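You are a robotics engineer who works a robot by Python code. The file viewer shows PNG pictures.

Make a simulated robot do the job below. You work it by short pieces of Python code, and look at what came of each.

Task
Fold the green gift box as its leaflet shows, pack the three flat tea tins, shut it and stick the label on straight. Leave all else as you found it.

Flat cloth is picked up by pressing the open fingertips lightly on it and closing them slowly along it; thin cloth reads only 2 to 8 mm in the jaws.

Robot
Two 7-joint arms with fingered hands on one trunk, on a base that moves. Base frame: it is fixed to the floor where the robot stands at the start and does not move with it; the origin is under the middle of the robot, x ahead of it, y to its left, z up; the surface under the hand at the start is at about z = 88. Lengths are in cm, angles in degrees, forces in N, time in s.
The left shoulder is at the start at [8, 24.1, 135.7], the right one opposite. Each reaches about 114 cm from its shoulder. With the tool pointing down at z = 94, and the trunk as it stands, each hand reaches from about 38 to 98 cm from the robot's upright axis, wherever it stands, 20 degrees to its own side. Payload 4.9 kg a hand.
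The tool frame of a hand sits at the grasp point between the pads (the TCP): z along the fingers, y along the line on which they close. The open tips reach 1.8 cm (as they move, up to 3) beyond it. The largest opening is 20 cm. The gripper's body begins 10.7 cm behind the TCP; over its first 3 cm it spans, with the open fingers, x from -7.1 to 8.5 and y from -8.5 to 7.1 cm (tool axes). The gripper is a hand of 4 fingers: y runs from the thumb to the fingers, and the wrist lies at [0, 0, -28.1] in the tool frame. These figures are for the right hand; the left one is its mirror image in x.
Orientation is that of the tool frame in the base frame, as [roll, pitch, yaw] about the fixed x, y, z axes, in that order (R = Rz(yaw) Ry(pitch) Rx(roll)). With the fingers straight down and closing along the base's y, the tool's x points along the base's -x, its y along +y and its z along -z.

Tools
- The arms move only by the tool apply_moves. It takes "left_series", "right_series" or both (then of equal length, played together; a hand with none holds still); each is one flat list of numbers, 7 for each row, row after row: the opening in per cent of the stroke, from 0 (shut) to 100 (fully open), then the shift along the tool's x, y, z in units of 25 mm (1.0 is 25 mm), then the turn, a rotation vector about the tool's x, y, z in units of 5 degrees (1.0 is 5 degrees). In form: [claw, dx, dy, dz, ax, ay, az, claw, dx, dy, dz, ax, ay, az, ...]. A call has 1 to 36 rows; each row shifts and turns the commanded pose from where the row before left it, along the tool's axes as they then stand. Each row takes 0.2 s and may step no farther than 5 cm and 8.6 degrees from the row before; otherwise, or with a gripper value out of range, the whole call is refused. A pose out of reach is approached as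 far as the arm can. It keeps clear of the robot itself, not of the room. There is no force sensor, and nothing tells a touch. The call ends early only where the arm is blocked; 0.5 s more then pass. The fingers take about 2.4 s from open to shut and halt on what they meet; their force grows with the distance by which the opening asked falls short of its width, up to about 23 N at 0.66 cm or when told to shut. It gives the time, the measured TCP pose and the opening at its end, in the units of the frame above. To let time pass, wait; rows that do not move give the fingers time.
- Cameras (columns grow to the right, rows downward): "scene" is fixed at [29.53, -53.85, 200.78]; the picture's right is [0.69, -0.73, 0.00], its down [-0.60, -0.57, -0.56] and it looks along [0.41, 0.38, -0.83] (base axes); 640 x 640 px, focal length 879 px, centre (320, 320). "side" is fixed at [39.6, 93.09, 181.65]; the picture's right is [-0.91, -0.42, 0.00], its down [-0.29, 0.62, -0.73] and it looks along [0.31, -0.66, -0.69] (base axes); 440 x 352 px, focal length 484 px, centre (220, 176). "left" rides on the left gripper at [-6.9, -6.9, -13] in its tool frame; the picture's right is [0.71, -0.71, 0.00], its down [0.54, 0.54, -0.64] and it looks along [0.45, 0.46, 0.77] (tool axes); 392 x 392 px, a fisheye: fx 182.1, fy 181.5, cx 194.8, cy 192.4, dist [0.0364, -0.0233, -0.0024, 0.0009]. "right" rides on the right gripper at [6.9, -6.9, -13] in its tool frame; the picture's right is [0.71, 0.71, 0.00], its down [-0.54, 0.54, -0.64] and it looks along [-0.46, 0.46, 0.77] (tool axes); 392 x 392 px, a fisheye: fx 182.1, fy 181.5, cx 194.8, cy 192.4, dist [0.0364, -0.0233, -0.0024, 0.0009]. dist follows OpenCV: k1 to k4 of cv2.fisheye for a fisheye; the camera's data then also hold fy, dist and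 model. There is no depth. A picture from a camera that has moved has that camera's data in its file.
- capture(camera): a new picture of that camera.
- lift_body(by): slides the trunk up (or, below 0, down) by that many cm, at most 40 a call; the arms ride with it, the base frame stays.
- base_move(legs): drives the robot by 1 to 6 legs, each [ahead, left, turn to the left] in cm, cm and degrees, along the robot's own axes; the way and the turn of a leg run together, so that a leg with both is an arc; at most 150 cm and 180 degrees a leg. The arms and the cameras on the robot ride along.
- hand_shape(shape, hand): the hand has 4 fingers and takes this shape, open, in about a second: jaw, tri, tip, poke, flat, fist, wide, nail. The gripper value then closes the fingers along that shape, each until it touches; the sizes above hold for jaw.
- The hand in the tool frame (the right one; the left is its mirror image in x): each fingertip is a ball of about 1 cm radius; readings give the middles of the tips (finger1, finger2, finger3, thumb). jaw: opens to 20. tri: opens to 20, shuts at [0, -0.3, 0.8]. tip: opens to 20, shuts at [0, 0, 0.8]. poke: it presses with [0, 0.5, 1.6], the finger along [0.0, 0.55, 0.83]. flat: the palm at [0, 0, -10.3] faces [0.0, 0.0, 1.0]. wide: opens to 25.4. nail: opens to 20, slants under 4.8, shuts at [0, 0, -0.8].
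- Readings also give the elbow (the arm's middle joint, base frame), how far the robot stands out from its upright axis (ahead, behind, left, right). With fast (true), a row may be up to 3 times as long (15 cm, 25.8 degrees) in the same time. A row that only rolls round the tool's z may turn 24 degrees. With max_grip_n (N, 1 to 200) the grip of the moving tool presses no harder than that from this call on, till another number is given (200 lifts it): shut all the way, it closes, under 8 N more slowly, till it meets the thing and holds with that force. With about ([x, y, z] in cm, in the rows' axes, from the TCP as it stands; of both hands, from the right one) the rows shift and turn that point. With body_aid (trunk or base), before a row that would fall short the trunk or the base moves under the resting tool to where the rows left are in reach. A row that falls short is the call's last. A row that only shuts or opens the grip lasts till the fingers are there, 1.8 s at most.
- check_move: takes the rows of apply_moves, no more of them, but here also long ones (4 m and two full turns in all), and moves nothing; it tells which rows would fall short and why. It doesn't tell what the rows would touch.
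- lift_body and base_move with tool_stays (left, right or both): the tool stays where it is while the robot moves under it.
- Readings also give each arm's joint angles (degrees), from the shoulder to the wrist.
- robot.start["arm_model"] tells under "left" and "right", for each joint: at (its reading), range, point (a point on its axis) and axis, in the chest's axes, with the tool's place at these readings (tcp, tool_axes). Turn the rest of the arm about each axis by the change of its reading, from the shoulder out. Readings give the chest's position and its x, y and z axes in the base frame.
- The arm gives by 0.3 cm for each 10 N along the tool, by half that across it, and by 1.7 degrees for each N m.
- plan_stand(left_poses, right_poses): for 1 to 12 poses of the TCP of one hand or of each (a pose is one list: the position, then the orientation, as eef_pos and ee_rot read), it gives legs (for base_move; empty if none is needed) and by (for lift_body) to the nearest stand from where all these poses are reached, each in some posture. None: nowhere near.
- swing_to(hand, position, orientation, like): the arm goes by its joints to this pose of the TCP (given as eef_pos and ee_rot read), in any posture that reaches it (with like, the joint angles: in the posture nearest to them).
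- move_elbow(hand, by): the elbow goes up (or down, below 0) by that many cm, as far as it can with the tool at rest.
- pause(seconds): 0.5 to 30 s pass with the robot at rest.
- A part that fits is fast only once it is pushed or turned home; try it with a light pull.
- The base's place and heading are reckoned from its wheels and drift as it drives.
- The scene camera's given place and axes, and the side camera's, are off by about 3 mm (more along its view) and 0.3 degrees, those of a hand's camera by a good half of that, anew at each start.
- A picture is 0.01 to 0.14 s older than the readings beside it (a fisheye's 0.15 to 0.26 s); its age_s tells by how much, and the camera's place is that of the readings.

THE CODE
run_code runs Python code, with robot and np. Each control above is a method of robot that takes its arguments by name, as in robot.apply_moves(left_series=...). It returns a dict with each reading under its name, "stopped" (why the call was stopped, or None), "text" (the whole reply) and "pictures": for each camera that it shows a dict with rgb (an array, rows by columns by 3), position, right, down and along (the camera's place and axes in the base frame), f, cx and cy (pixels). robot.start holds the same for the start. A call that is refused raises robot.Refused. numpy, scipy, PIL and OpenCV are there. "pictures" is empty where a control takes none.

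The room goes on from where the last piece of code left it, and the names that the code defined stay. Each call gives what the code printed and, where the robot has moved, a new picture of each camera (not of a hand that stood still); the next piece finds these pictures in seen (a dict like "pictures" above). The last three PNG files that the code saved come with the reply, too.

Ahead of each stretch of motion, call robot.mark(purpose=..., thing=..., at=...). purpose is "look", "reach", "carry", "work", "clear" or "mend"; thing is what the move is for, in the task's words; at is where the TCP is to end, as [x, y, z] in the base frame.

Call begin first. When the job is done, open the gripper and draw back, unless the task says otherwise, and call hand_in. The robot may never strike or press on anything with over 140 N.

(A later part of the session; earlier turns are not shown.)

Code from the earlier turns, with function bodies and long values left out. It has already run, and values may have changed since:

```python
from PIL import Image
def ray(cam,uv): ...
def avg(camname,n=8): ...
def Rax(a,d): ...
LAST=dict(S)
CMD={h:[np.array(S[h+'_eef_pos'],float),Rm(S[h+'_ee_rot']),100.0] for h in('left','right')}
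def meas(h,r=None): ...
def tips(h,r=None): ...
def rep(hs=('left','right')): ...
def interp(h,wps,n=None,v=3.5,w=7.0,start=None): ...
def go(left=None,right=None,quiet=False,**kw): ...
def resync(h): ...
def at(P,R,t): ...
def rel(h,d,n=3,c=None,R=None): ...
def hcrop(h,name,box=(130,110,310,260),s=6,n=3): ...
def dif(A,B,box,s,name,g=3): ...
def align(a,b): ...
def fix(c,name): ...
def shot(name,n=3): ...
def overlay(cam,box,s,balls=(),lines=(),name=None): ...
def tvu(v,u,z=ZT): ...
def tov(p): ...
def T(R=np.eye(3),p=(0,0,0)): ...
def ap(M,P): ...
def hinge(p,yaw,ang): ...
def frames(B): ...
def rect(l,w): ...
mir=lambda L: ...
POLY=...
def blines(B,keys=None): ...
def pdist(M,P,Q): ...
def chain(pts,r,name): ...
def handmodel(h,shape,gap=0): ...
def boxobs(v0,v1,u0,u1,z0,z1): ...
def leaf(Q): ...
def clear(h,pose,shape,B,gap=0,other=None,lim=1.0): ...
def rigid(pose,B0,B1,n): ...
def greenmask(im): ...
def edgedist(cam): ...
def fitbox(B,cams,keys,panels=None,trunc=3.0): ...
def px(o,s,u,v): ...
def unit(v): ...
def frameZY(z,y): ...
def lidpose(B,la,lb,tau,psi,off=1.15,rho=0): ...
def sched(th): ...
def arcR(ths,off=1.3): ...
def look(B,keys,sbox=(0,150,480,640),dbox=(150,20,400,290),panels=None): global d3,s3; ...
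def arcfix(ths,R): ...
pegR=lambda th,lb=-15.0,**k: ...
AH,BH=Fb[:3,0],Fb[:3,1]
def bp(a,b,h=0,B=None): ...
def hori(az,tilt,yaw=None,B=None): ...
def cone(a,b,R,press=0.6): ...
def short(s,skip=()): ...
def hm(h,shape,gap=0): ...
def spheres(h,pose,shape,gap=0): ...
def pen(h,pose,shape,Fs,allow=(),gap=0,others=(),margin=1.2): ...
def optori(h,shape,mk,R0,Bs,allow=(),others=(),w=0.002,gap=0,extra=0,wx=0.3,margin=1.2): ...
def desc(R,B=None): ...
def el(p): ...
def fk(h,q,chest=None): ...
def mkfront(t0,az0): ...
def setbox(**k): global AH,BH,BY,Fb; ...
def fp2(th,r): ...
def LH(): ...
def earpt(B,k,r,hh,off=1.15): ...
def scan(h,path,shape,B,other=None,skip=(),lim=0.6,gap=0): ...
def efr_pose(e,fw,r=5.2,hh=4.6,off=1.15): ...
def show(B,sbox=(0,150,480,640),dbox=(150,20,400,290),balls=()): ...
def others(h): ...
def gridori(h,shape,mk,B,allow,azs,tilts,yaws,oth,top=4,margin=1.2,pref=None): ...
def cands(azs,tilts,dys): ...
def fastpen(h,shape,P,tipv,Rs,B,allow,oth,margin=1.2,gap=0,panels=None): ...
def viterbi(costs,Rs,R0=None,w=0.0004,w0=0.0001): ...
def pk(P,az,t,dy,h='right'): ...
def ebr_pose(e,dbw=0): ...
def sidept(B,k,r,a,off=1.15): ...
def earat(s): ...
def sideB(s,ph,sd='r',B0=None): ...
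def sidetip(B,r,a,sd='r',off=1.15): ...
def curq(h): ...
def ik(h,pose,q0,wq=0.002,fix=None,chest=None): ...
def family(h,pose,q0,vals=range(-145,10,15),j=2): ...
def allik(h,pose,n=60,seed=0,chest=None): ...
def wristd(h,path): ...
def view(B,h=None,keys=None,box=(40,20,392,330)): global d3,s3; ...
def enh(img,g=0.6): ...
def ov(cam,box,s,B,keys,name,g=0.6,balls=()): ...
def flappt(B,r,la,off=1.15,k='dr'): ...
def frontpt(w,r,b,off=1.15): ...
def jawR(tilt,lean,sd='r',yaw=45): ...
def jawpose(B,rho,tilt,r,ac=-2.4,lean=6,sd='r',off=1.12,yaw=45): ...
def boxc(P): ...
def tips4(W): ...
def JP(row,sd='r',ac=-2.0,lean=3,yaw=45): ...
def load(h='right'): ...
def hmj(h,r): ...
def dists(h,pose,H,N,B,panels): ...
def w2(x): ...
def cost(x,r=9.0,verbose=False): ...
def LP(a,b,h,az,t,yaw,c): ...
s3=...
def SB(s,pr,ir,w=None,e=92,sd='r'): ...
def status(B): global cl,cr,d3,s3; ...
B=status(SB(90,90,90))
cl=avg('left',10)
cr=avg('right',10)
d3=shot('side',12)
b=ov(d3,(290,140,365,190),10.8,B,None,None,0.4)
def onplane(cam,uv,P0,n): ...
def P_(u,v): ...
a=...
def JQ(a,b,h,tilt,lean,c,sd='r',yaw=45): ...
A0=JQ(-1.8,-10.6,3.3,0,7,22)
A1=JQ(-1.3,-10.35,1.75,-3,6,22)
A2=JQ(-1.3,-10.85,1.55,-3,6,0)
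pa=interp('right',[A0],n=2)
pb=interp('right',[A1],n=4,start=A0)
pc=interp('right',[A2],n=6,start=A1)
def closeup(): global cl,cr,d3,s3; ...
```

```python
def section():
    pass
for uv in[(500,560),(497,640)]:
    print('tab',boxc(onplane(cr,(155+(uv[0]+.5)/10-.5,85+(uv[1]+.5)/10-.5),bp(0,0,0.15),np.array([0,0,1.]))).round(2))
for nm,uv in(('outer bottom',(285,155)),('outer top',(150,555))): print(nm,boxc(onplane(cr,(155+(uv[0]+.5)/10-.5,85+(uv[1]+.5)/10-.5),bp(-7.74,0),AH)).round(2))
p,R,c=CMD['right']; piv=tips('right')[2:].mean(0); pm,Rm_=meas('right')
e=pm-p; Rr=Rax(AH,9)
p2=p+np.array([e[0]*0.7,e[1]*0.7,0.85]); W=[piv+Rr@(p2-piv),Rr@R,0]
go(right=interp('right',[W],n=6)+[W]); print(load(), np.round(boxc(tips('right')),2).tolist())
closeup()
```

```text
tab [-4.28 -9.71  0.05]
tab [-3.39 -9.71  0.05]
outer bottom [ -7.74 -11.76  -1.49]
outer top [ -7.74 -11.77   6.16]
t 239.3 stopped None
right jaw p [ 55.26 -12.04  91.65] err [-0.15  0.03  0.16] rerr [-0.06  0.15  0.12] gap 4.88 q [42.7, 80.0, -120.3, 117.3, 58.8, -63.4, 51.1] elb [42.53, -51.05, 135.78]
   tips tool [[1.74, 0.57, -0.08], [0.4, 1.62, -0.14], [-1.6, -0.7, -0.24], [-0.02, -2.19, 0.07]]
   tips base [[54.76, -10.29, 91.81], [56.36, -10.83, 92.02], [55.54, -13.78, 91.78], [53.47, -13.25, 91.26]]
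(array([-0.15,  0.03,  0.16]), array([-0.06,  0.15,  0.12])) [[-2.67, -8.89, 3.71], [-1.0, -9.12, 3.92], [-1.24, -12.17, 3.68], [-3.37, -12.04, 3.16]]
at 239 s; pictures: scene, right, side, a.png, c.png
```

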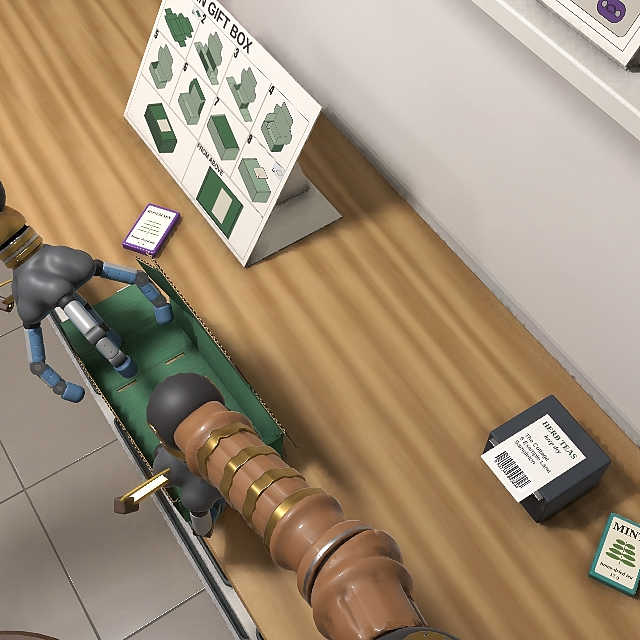

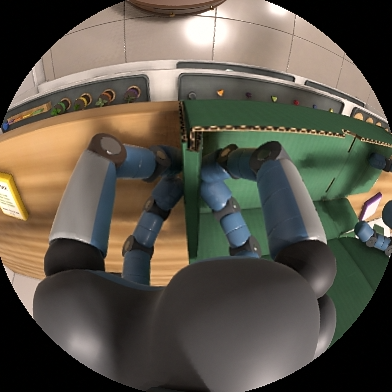

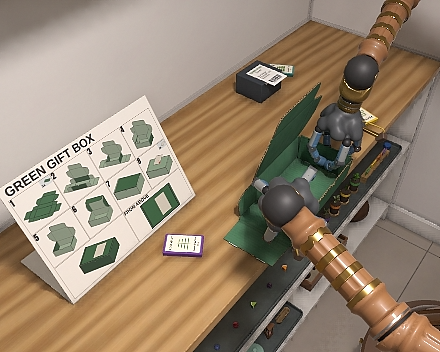

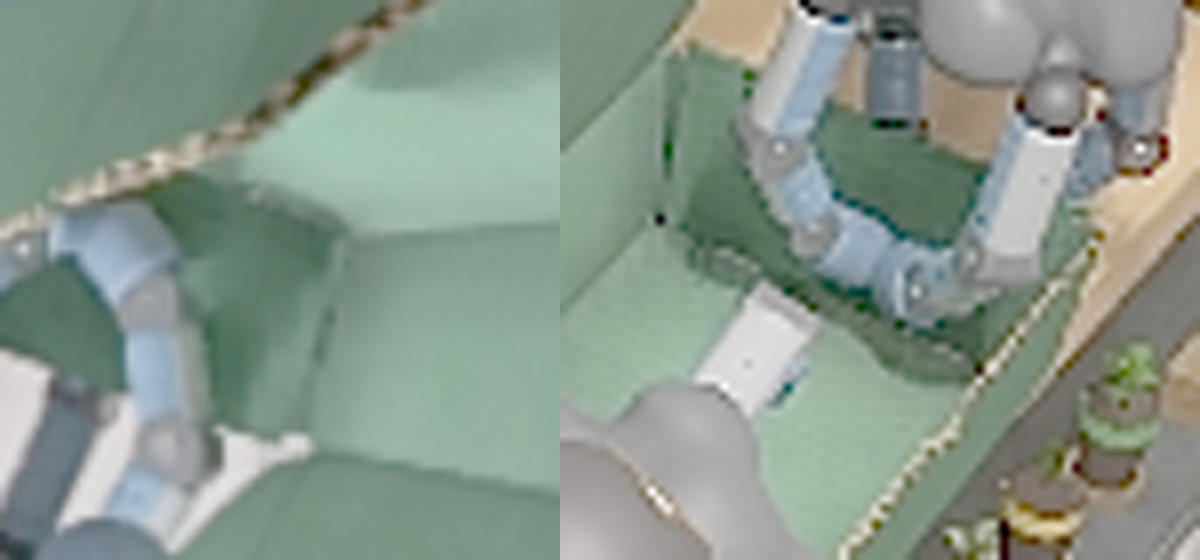

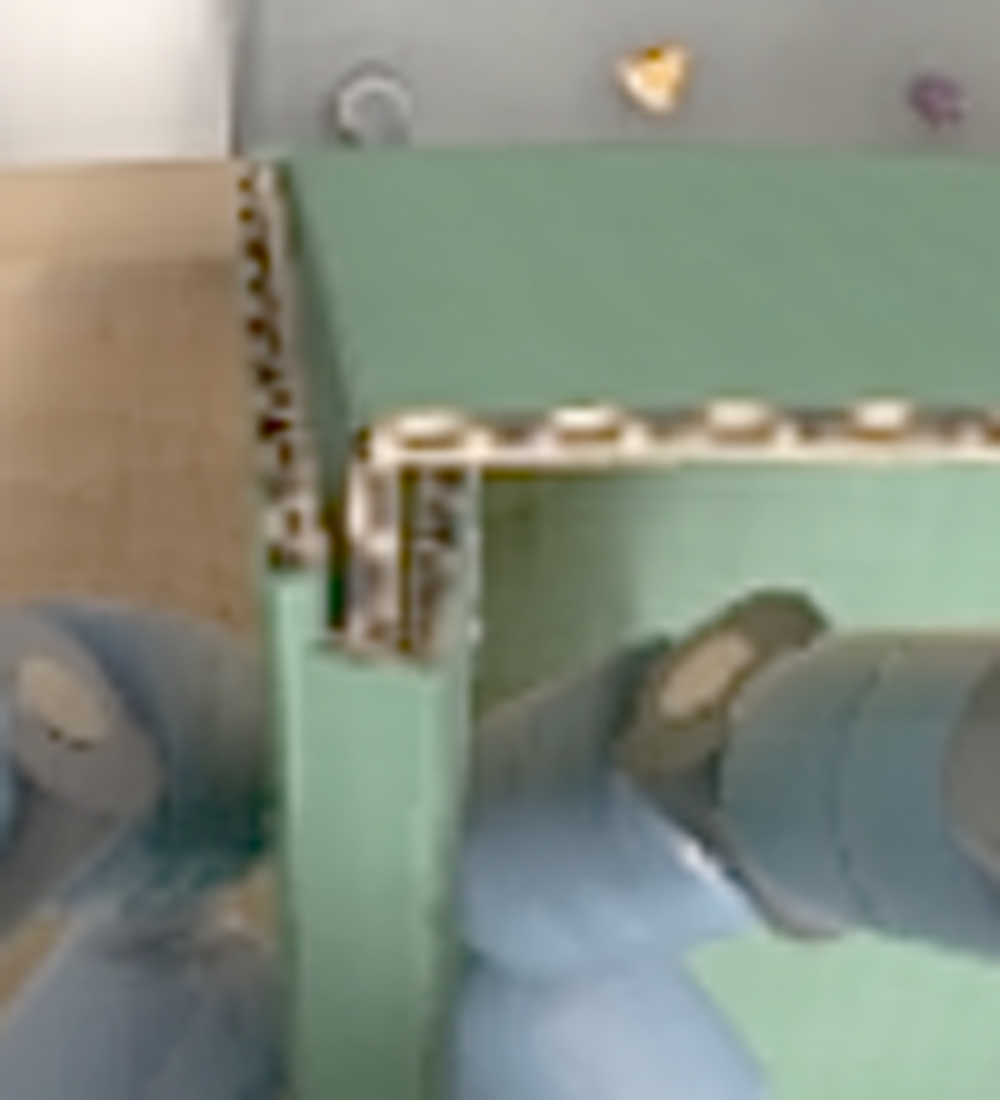

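```python
def tabpos():
    return
for uv in[(470,520),(472,625)]:
    print('tab',boxc(onplane(cr,(155+(uv[0]+.5)/10-.5,85+(uv[1]+.5)/10-.5),bp(0,0,0.15),np.array([0,0,1.]))).round(2))
A0=JQ(-1.6,-10.5,2.9,3,6,33); A1=JQ(-1.2,-10.35,2.05,-8,4,33); A2=JQ(-1.2,-10.45,1.65,-8,4,14); A3=JQ(-1.2,-10.6,1.0,-8,4,0)
print(boxc(tips4(A1)).round(2).tolist(),clear('right',A1,'jaw',SB(90,80,90),gap=6.6,lim=0.5))
pa=interp('right',[A0],n=3)
for P in pa: P[2]=33
pb=interp('right',[A1],n=4,start=A0)
go(right=pa+pb,max_grip_n=200); print(load(), np.round(boxc(tips('right')),2).tolist())
closeup()
```

```text
tab [-4.54 -9.39  0.05]
tab [-3.37 -9.35  0.05]
[[-4.2, -7.34, 1.32], [1.86, -7.34, 1.74], [1.8, -13.36, 2.58], [-4.26, -13.36, 2.16]] f1_tip/base:0.2 th/efr:0.3 f3/ebr:0.4 f3/sr:-0.2 f3_tip/sr:0.1 th/sr:-0.2 th_tip/sr:0.1 f1_tip/table:0.4
t 241.2 stopped None
right jaw p [ 55.69 -11.52  91.21] err [-0.2   0.35  0.32] rerr [ 0.42 -0.11  0.12] gap 6.74 q [32.2, 81.0, -119.4, 110.6, 66.3, -74.4, 52.2] elb [47.08, -44.37, 137.12]
   tips tool [[5.14, -0.19, 1.02], [0.04, 4.28, 0.82], [-4.19, 0.06, 0.83], [0.06, -4.37, 0.84]]
   tips base [[52.72, -7.56, 89.48], [59.26, -9.23, 90.21], [58.1, -15.04, 90.98], [52.06, -14.02, 90.56]]
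(array([-0.2 ,  0.35,  0.32]), array([ 0.42, -0.11,  0.12])) [[-5.18, -6.6, 1.38], [1.55, -7.0, 2.11], [1.51, -12.93, 2.88], [-4.61, -13.06, 2.46]]
at 241 s; pictures: scene, right, side, a.png, c.png
```

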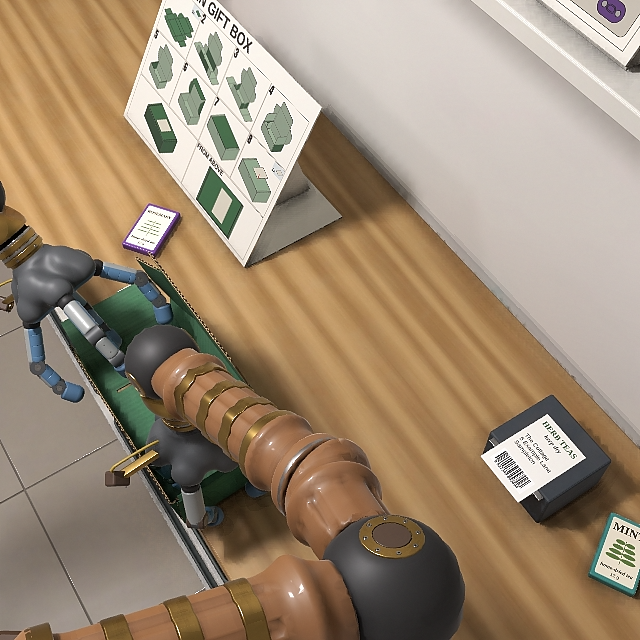

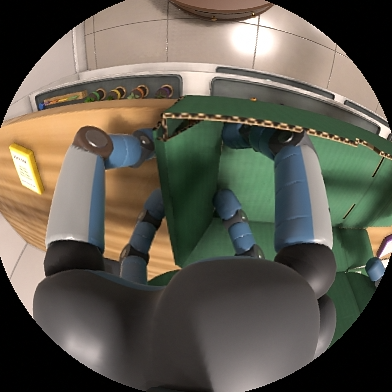

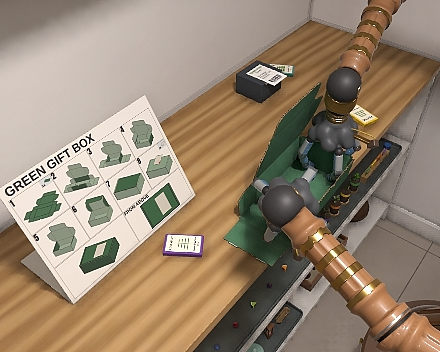

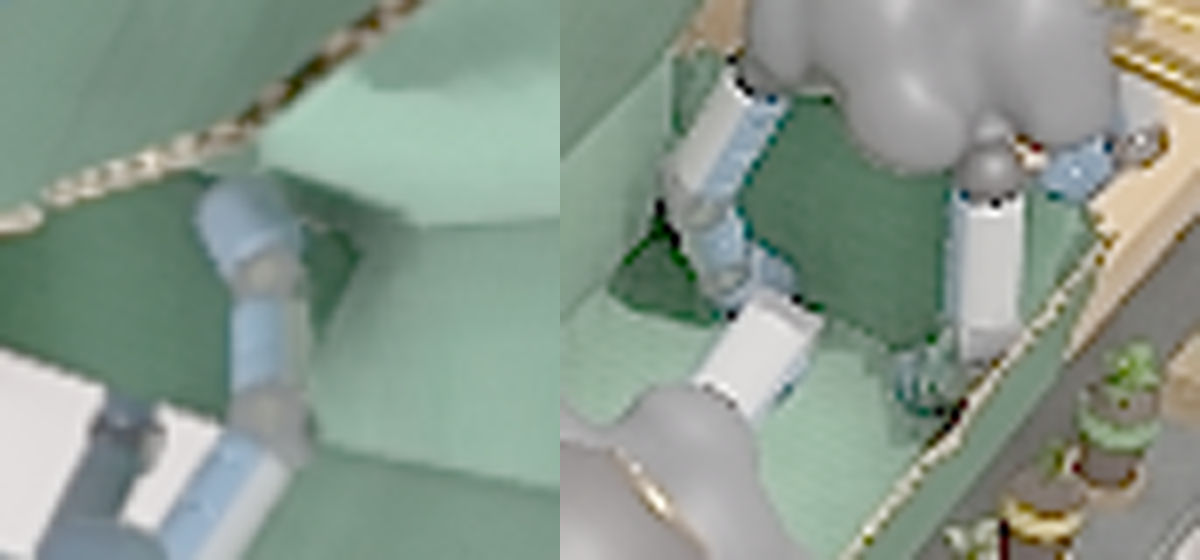

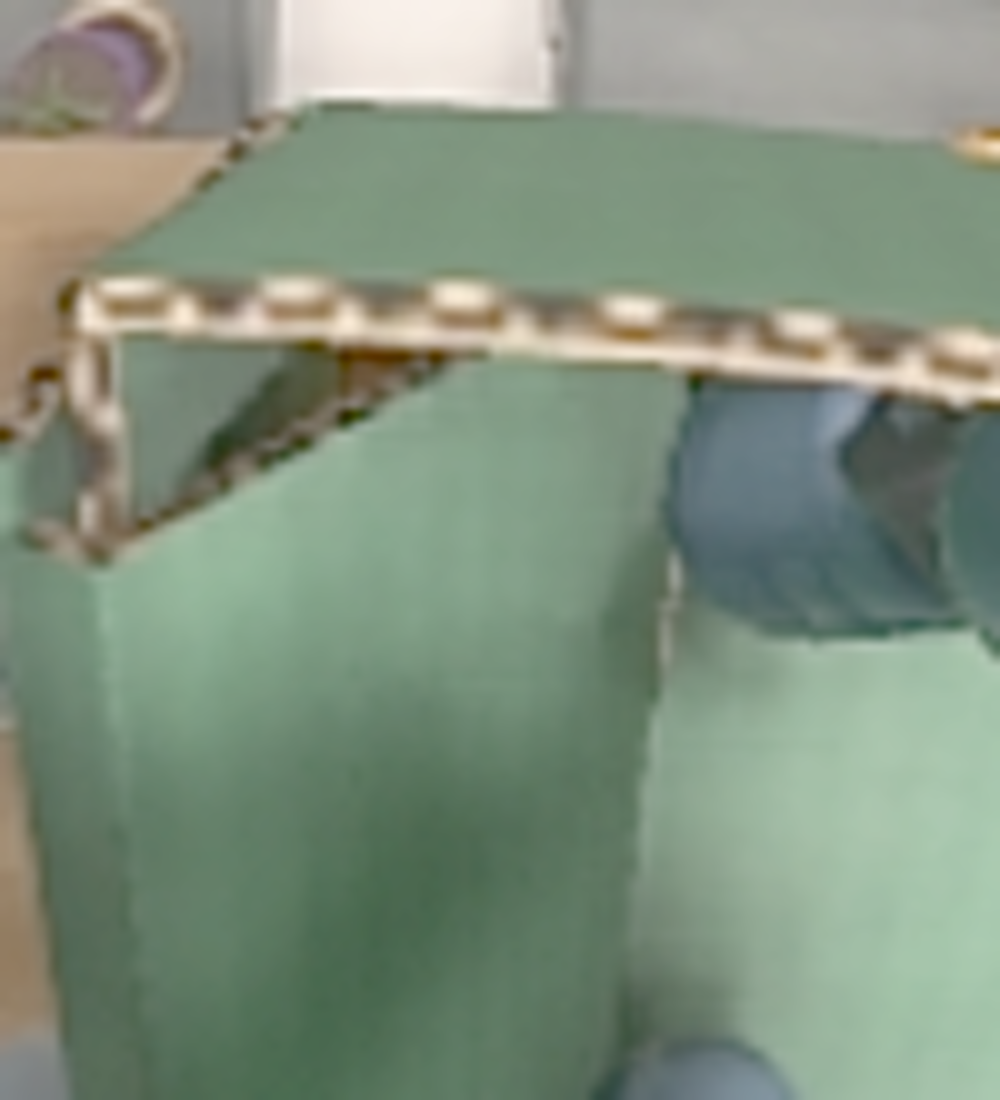

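```python
A2=JQ(-1.2,-10.6,1.9,-6,4,18); A3=JQ(-1.2,-10.9,1.55,-4,4,0)
pc=interp('right',[A2,A3],n=9)
go(right=pc+[A3]*3); print(load(), np.round(boxc(tips('right')),2).tolist())
closeup()
```

```text
t 244.3 stopped None
right jaw p [ 55.67 -12.22  90.57] err [-0.1   0.25  0.17] rerr [ 0.24 -0.07  0.16] gap 4.19 q [35.3, 80.7, -120.3, 112.1, 64.3, -70.6, 51.3] elb [45.68, -46.83, 136.47]
   tips tool [[2.2, 0.17, 0.27], [0.21, 2.1, 0.37], [-2.02, -0.23, 0.24], [0.01, -2.1, 0.29]]
   tips base [[54.6, -10.33, 90.09], [57.31, -10.9, 90.19], [56.62, -14.03, 90.52], [53.94, -13.41, 90.27]]
(array([-0.1 ,  0.25,  0.17]), array([ 0.24, -0.07,  0.16])) [[-2.82, -8.97, 1.99], [-0.05, -9.01, 2.09], [-0.13, -12.22, 2.42], [-2.88, -12.12, 2.17]]
at 244 s; pictures: scene, right, side, a.png, c.png
```

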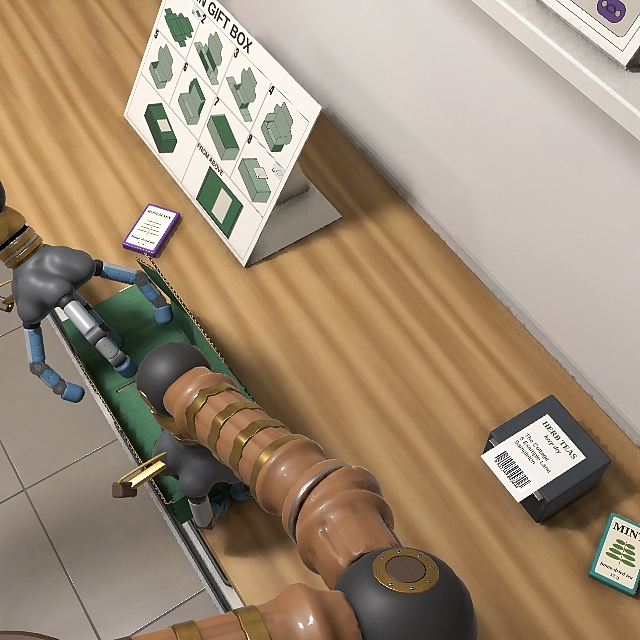

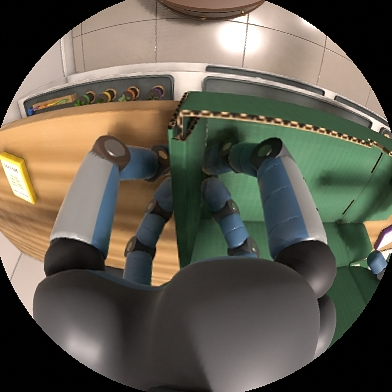

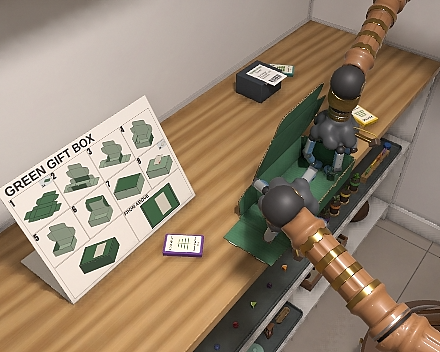

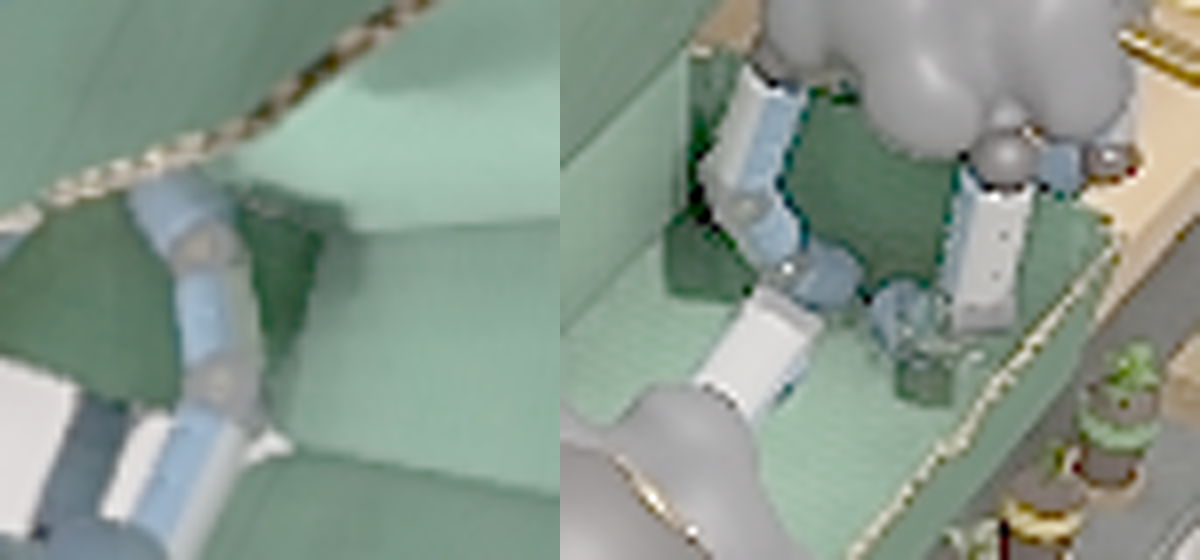

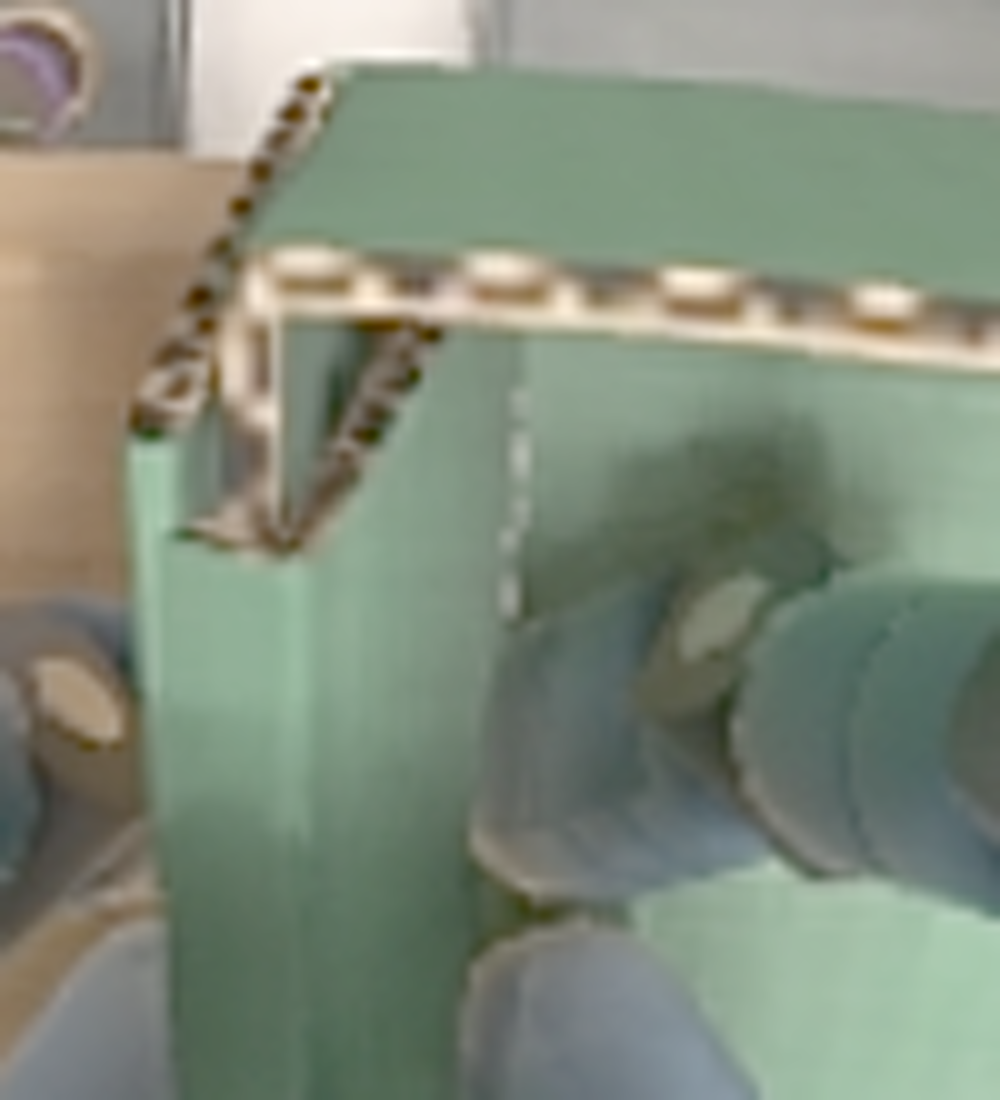

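```python
def Q_(u,v): return (155+(u+.5)/10-.5,85+(v+.5)/10-.5)
def sect(cam,pts,Qf):
    def P(nm,a): return boxc(onplane(cam,Qf(*pts[nm]),bp(a,0),AH))
    L=np.linalg.norm(P('ot',-7.74)-P('ob',-7.74)); ca=boxc(cam['position'])[0]; a0=ca+(-7.74-ca)*7.38/L
    o=P('ob',a0); print('a offset',round(a0+7.74,2),'origin',o.round(2))
    for nm in pts:
        if nm.startswith('tab'):
            for hh in(0.1,0.4): print(nm,hh,(boxc(onplane(cam,Qf(*pts[nm]),bp(0,0,o[2]+hh+0.1),np.array([0,0,1.])))-o).round(2))
        else: print(nm,(P(nm,a0+(0.54 if nm[0] in 'si' else 0))-o).round(2))
sect(cr,dict(ob=(315,75),ot=(155,410),s0=(178,535),s1=(288,548),i1=(425,330),tab1=(518,400),tab2=(510,610)),Q_)
B=fitbox(dict(SB(90,70,105),front=84,back=82),[s3,d3],['back','lid'],['ebl','tuck','dl','dr'],trunc=1.5)
B=fitbox(B,[s3,d3],['x','y','yaw','front'],['il','sl','front','efl','ebl','tuck','dr'],trunc=1.0); print(B)
show(B,sbox=(0,230,360,590),dbox=(200,70,390,290)); ov(cl,(40,20,392,300),3,B,list(POLY),'c.png',0.6);
```

```text
a offset -0.8 origin [ -8.54 -11.36  -1.02]
ob [0. 0. 0.]
ot [0.   0.02 7.38]
s0 [0.54 0.15 7.68]
s1 [0.54 0.7  7.8 ]
i1 [0.54 1.19 4.8 ]
tab1 0.1 [2.96 1.77 0.1 ]
tab1 0.4 [2.84 1.77 0.4 ]
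tab2 0.1 [5.17 1.77 0.1 ]
tab2 0.4 [5.   1.77 0.4 ]
{'x': 59.05, 'y': -1.78, 'yaw': -11.33, 'back': 88.71, 'lid': 15.91, 'dr': 4, 'front': 83.88, 'efr': 92, 'ebr': 92, 'sr': 90, 'pr': 70, 'ir': 105, 'dl': 17, 'efl': 3}
at 244 s; pictures: a.png, b.png, c.png
```

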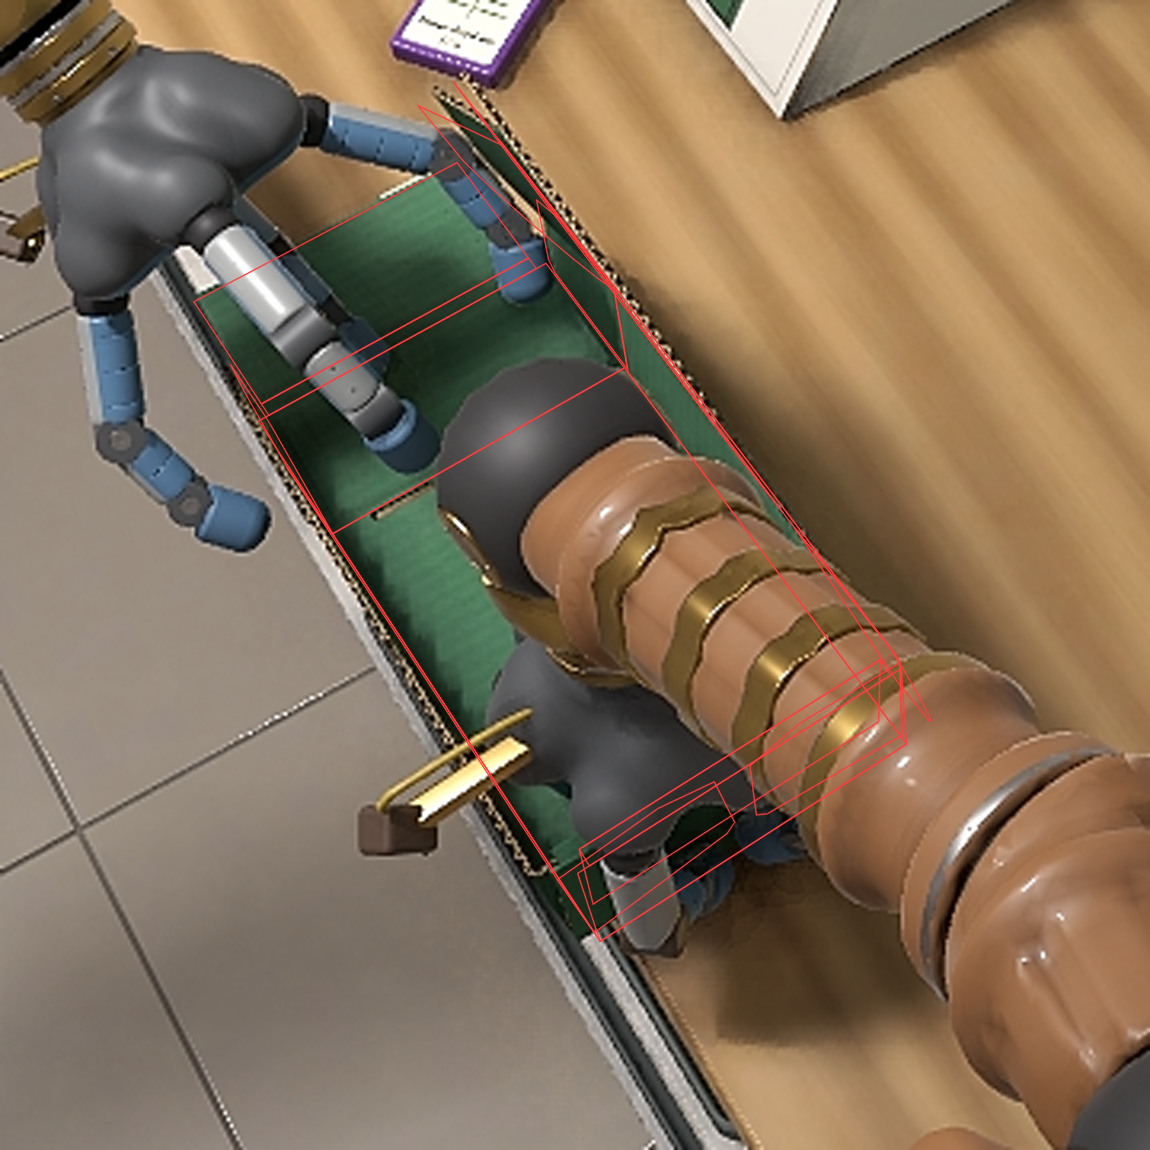

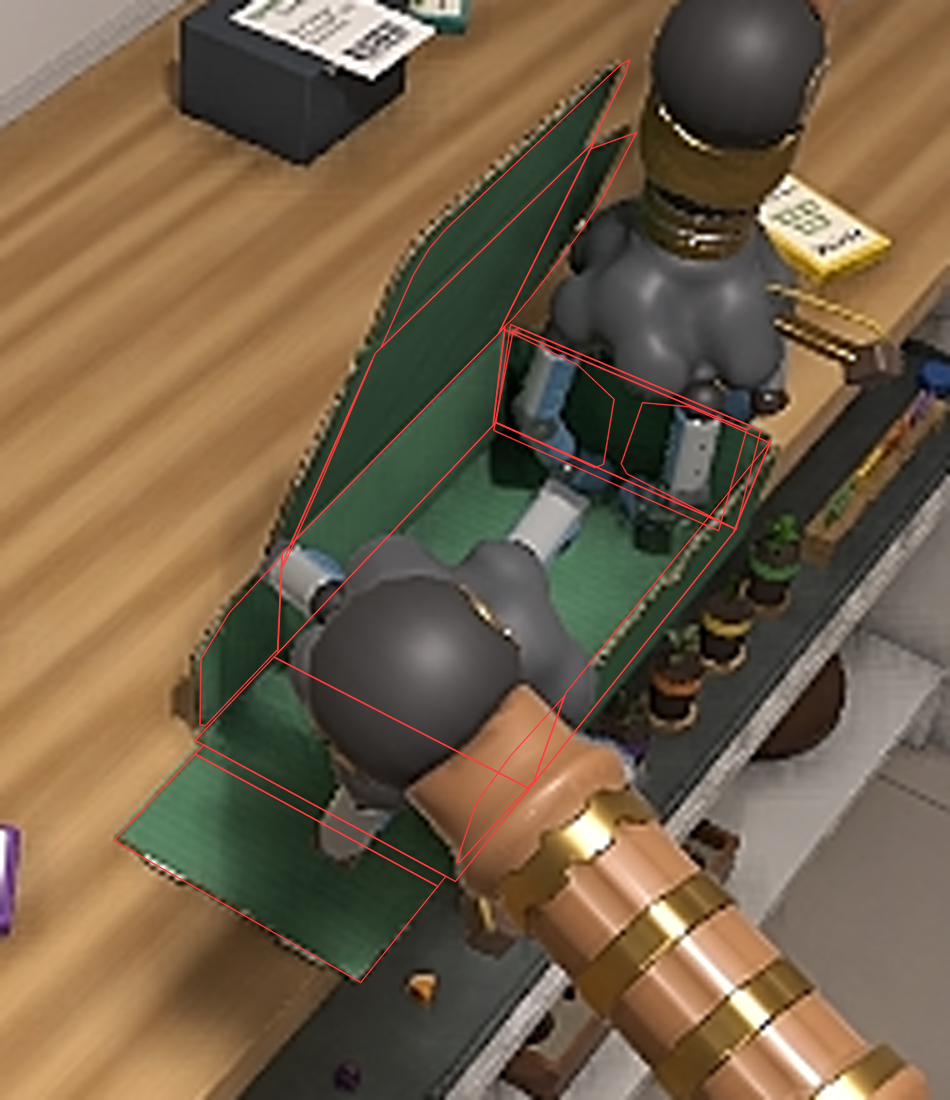

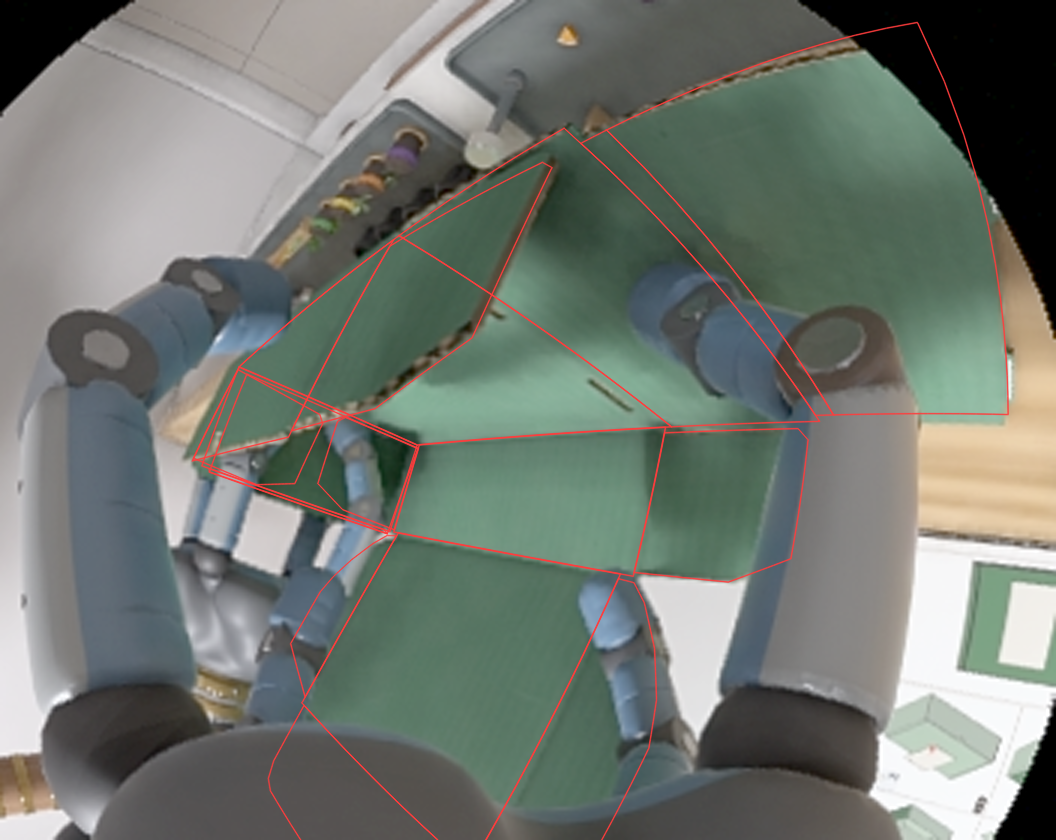

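```python
print(np.round(boxc(tips('left')),2).tolist(),load('left'))
pl=rel('left',[0,0,-0.6],n=2)
p,R,c=CMD['right']; W=[p-BH*1.1+np.array([0,0,0.15]),R,0]
go(left=pl,right=[CMD['right']]*2+interp('right',[W],n=6)+[W]*2); print(load(), np.round(boxc(tips('right')),2).tolist()); print(np.round(boxc(tips('left')),2).tolist(),load('left'))
closeup()
```

```text
[[-10.68, 12.52, 4.35], [-4.24, 7.34, 11.54], [4.4, 13.63, 8.6], [-2.21, 18.84, 1.35]] (array([-0.13, -0.02,  0.44]), array([ 0.67, -0.34,  0.07]))
t 246.8 stopped None
left jaw p [58.28 11.73 94.96] err [-0.13 -0.28  0.87] rerr [ 0.9  -0.87  0.05] gap 14.11 q [78.2, 34.6, -94.9, 109.3, -108.1, 75.7, 103.2] elb [17.3, 47.83, 108.83]
   tips tool [[-7.77, -0.01, 0.91], [-0.03, 7.75, 0.87], [7.82, -0.06, 0.83], [0.04, -7.31, 0.78]]
   tips base [[50.96, 12.01, 92.21], [56.24, 5.67, 99.43], [65.86, 10.27, 96.45], [60.4, 16.32, 89.62]]
right jaw p [ 55.48 -12.79  90.83] err [-0.09  0.76  0.28] rerr [ 0.57 -0.21  0.19] gap 3.94 q [36.6, 81.0, -120.4, 112.9, 64.1, -70.2, 50.8] elb [45.4, -47.21, 136.68]
   tips tool [[1.85, 0.15, 0.17], [0.18, 1.82, 0.31], [-1.43, -0.19, -0.03], [0.1, -1.58, 0.07]]
   tips base [[54.58, -11.19, 90.49], [56.9, -11.64, 90.52], [56.12, -14.07, 90.99], [54.12, -13.6, 90.74]]
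(array([-0.09,  0.76,  0.28]), array([ 0.57, -0.21,  0.19])) [[-2.67, -9.81, 2.39], [-0.31, -9.82, 2.42], [-0.62, -12.35, 2.89], [-2.67, -12.27, 2.64]]
[[-10.61, 12.29, 4.11], [-4.23, 7.06, 11.33], [4.35, 13.4, 8.35], [-2.16, 18.3, 1.52]] (array([-0.13, -0.28,  0.87]), array([ 0.9 , -0.87,  0.05]))
at 247 s; pictures: scene, right, side, a.png, c.png
```

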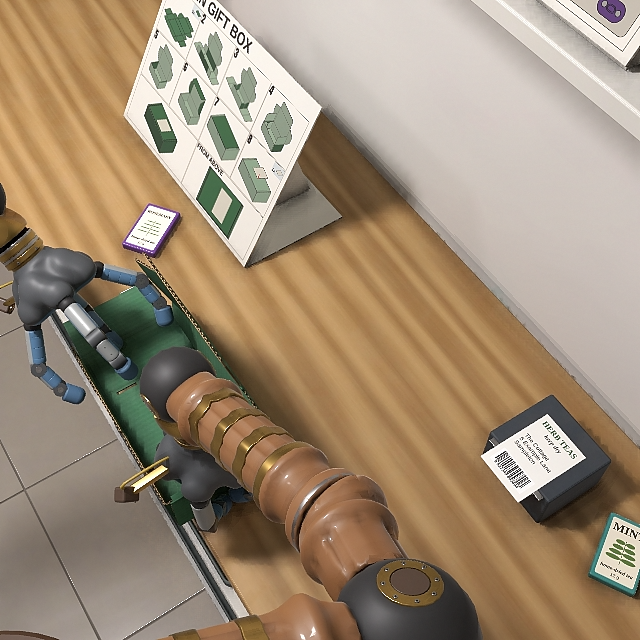

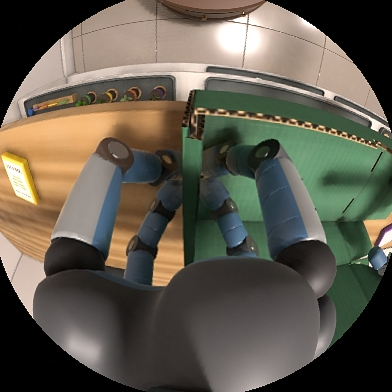

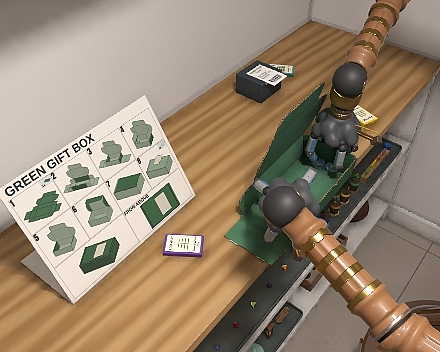

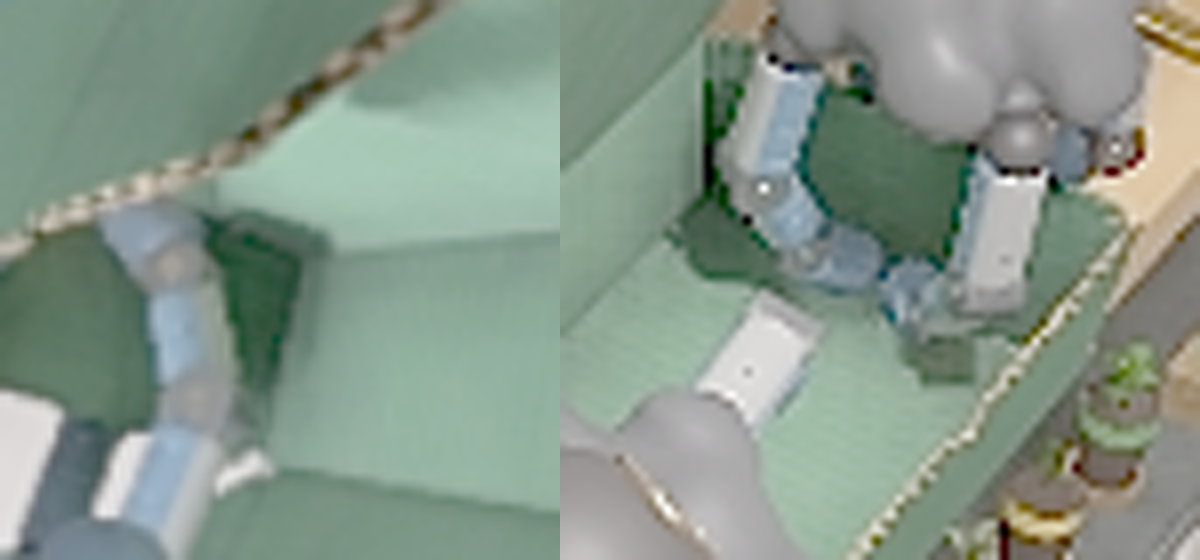

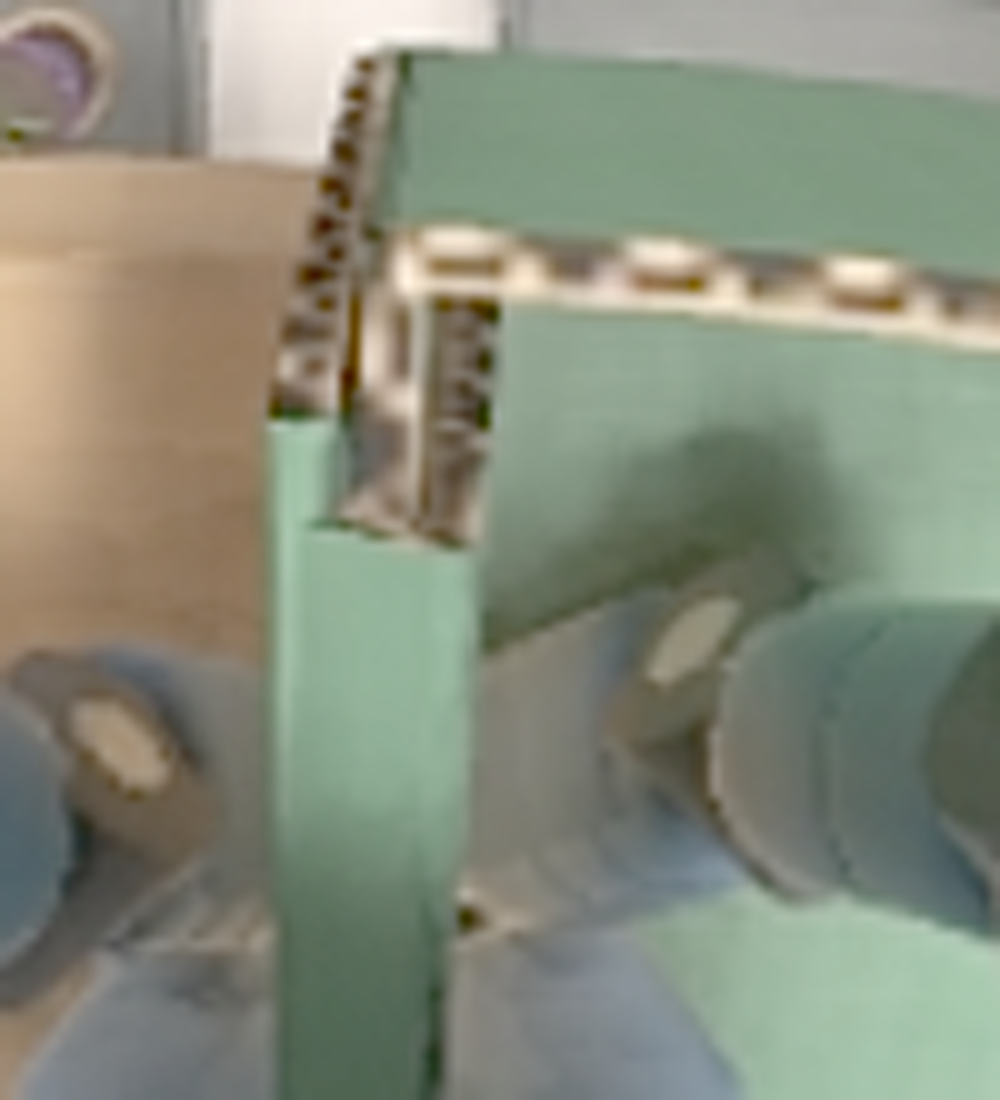

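```python
import inspect
closeup()
```

```text
at 247 s; pictures: a.png, c.png
```

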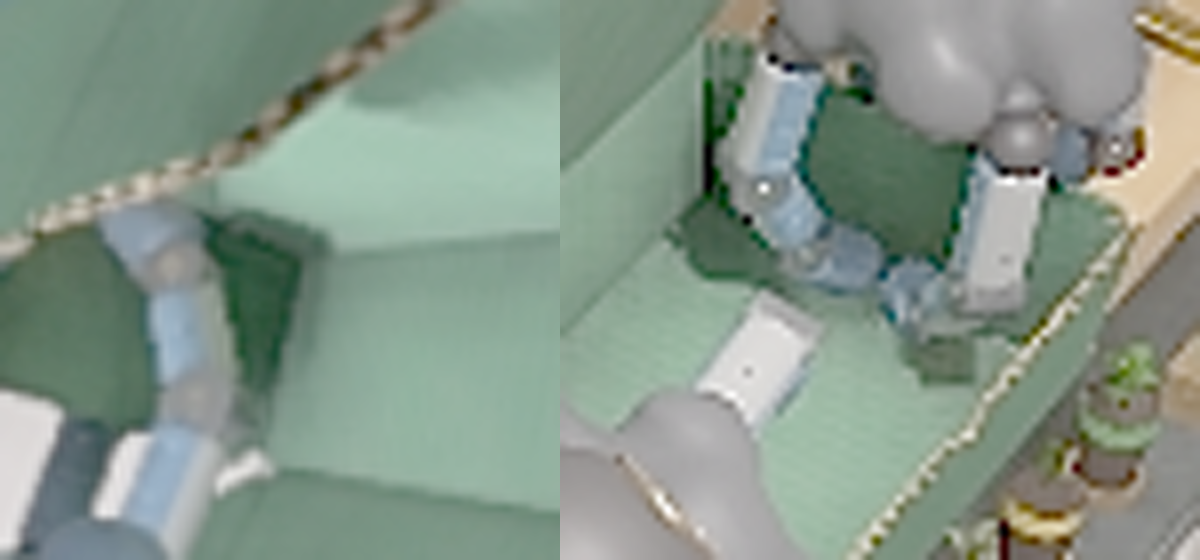

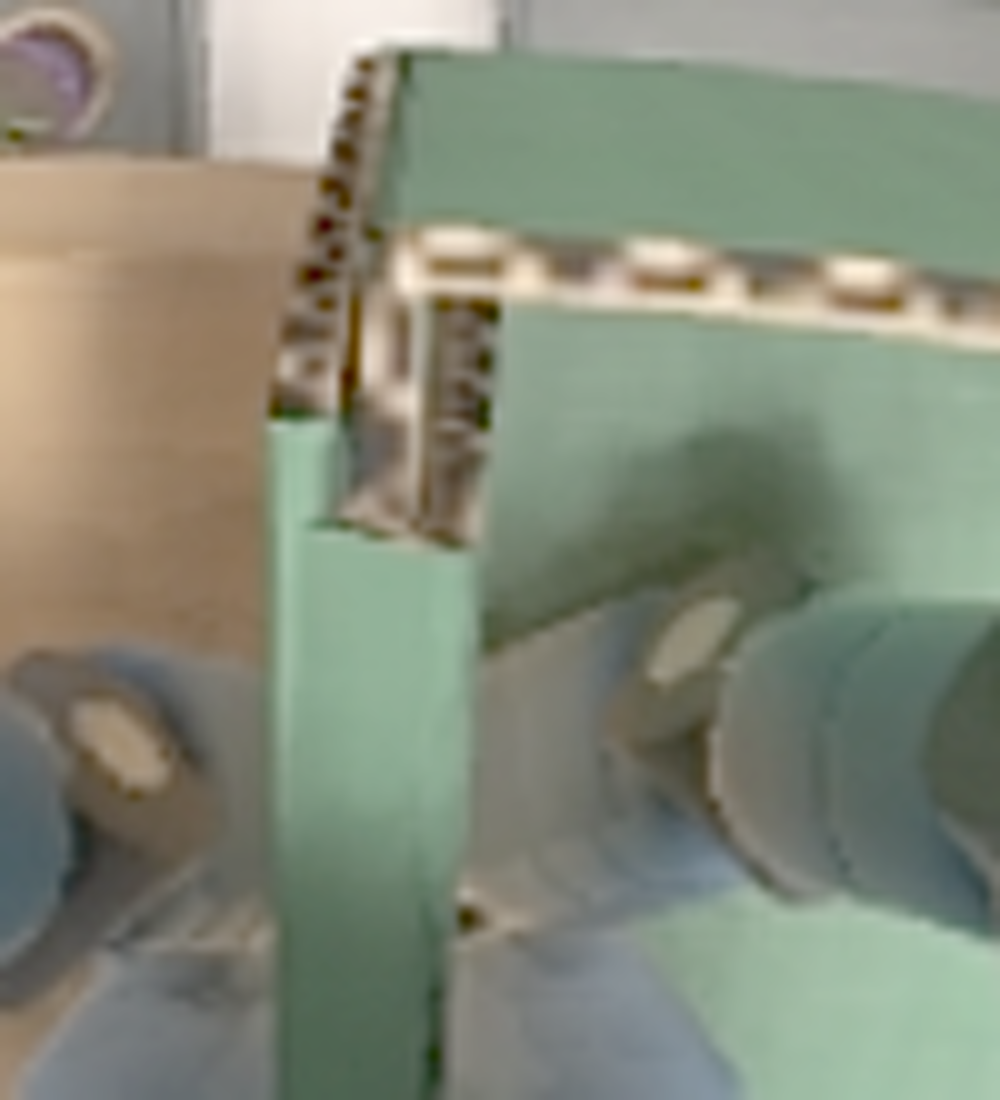

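```python
rep()
print(B)
B=status(B)
```

```text
t 246.8 stopped None
left jaw p [58.28 11.73 94.96] err [-0.13 -0.28  0.87] rerr [ 0.9  -0.87  0.05] gap 14.11 q [78.2, 34.6, -94.9, 109.3, -108.1, 75.7, 103.2] elb [17.3, 47.83, 108.83]
   tips tool [[-7.77, -0.01, 0.91], [-0.03, 7.75, 0.87], [7.82, -0.06, 0.83], [0.04, -7.31, 0.78]]
   tips base [[50.96, 12.01, 92.21], [56.24, 5.67, 99.43], [65.86, 10.27, 96.45], [60.4, 16.32, 89.62]]
right jaw p [ 55.48 -12.79  90.83] err [-0.09  0.76  0.28] rerr [ 0.57 -0.21  0.19] gap 3.94 q [36.6, 81.0, -120.4, 112.9, 64.1, -70.2, 50.8] elb [45.4, -47.21, 136.68]
   tips tool [[1.85, 0.15, 0.17], [0.18, 1.82, 0.31], [-1.43, -0.19, -0.03], [0.1, -1.58, 0.07]]
   tips base [[54.58, -11.19, 90.49], [56.9, -11.64, 90.52], [56.12, -14.07, 90.99], [54.12, -13.6, 90.74]]
{'x': 59.05, 'y': -1.78, 'yaw': -11.33, 'back': 88.71, 'lid': 15.91, 'dr': 4, 'front': 83.88, 'efr': 92, 'ebr': 92, 'sr': 90, 'pr': 70, 'ir': 105, 'dl': 17, 'efl': 3}
{'x': 58.92, 'y': -2.22, 'yaw': -11.6, 'front': 83.14, 'back': 91.26, 'lid': 12.89}
at 247 s; pictures: b.png, a.png, c.png
```

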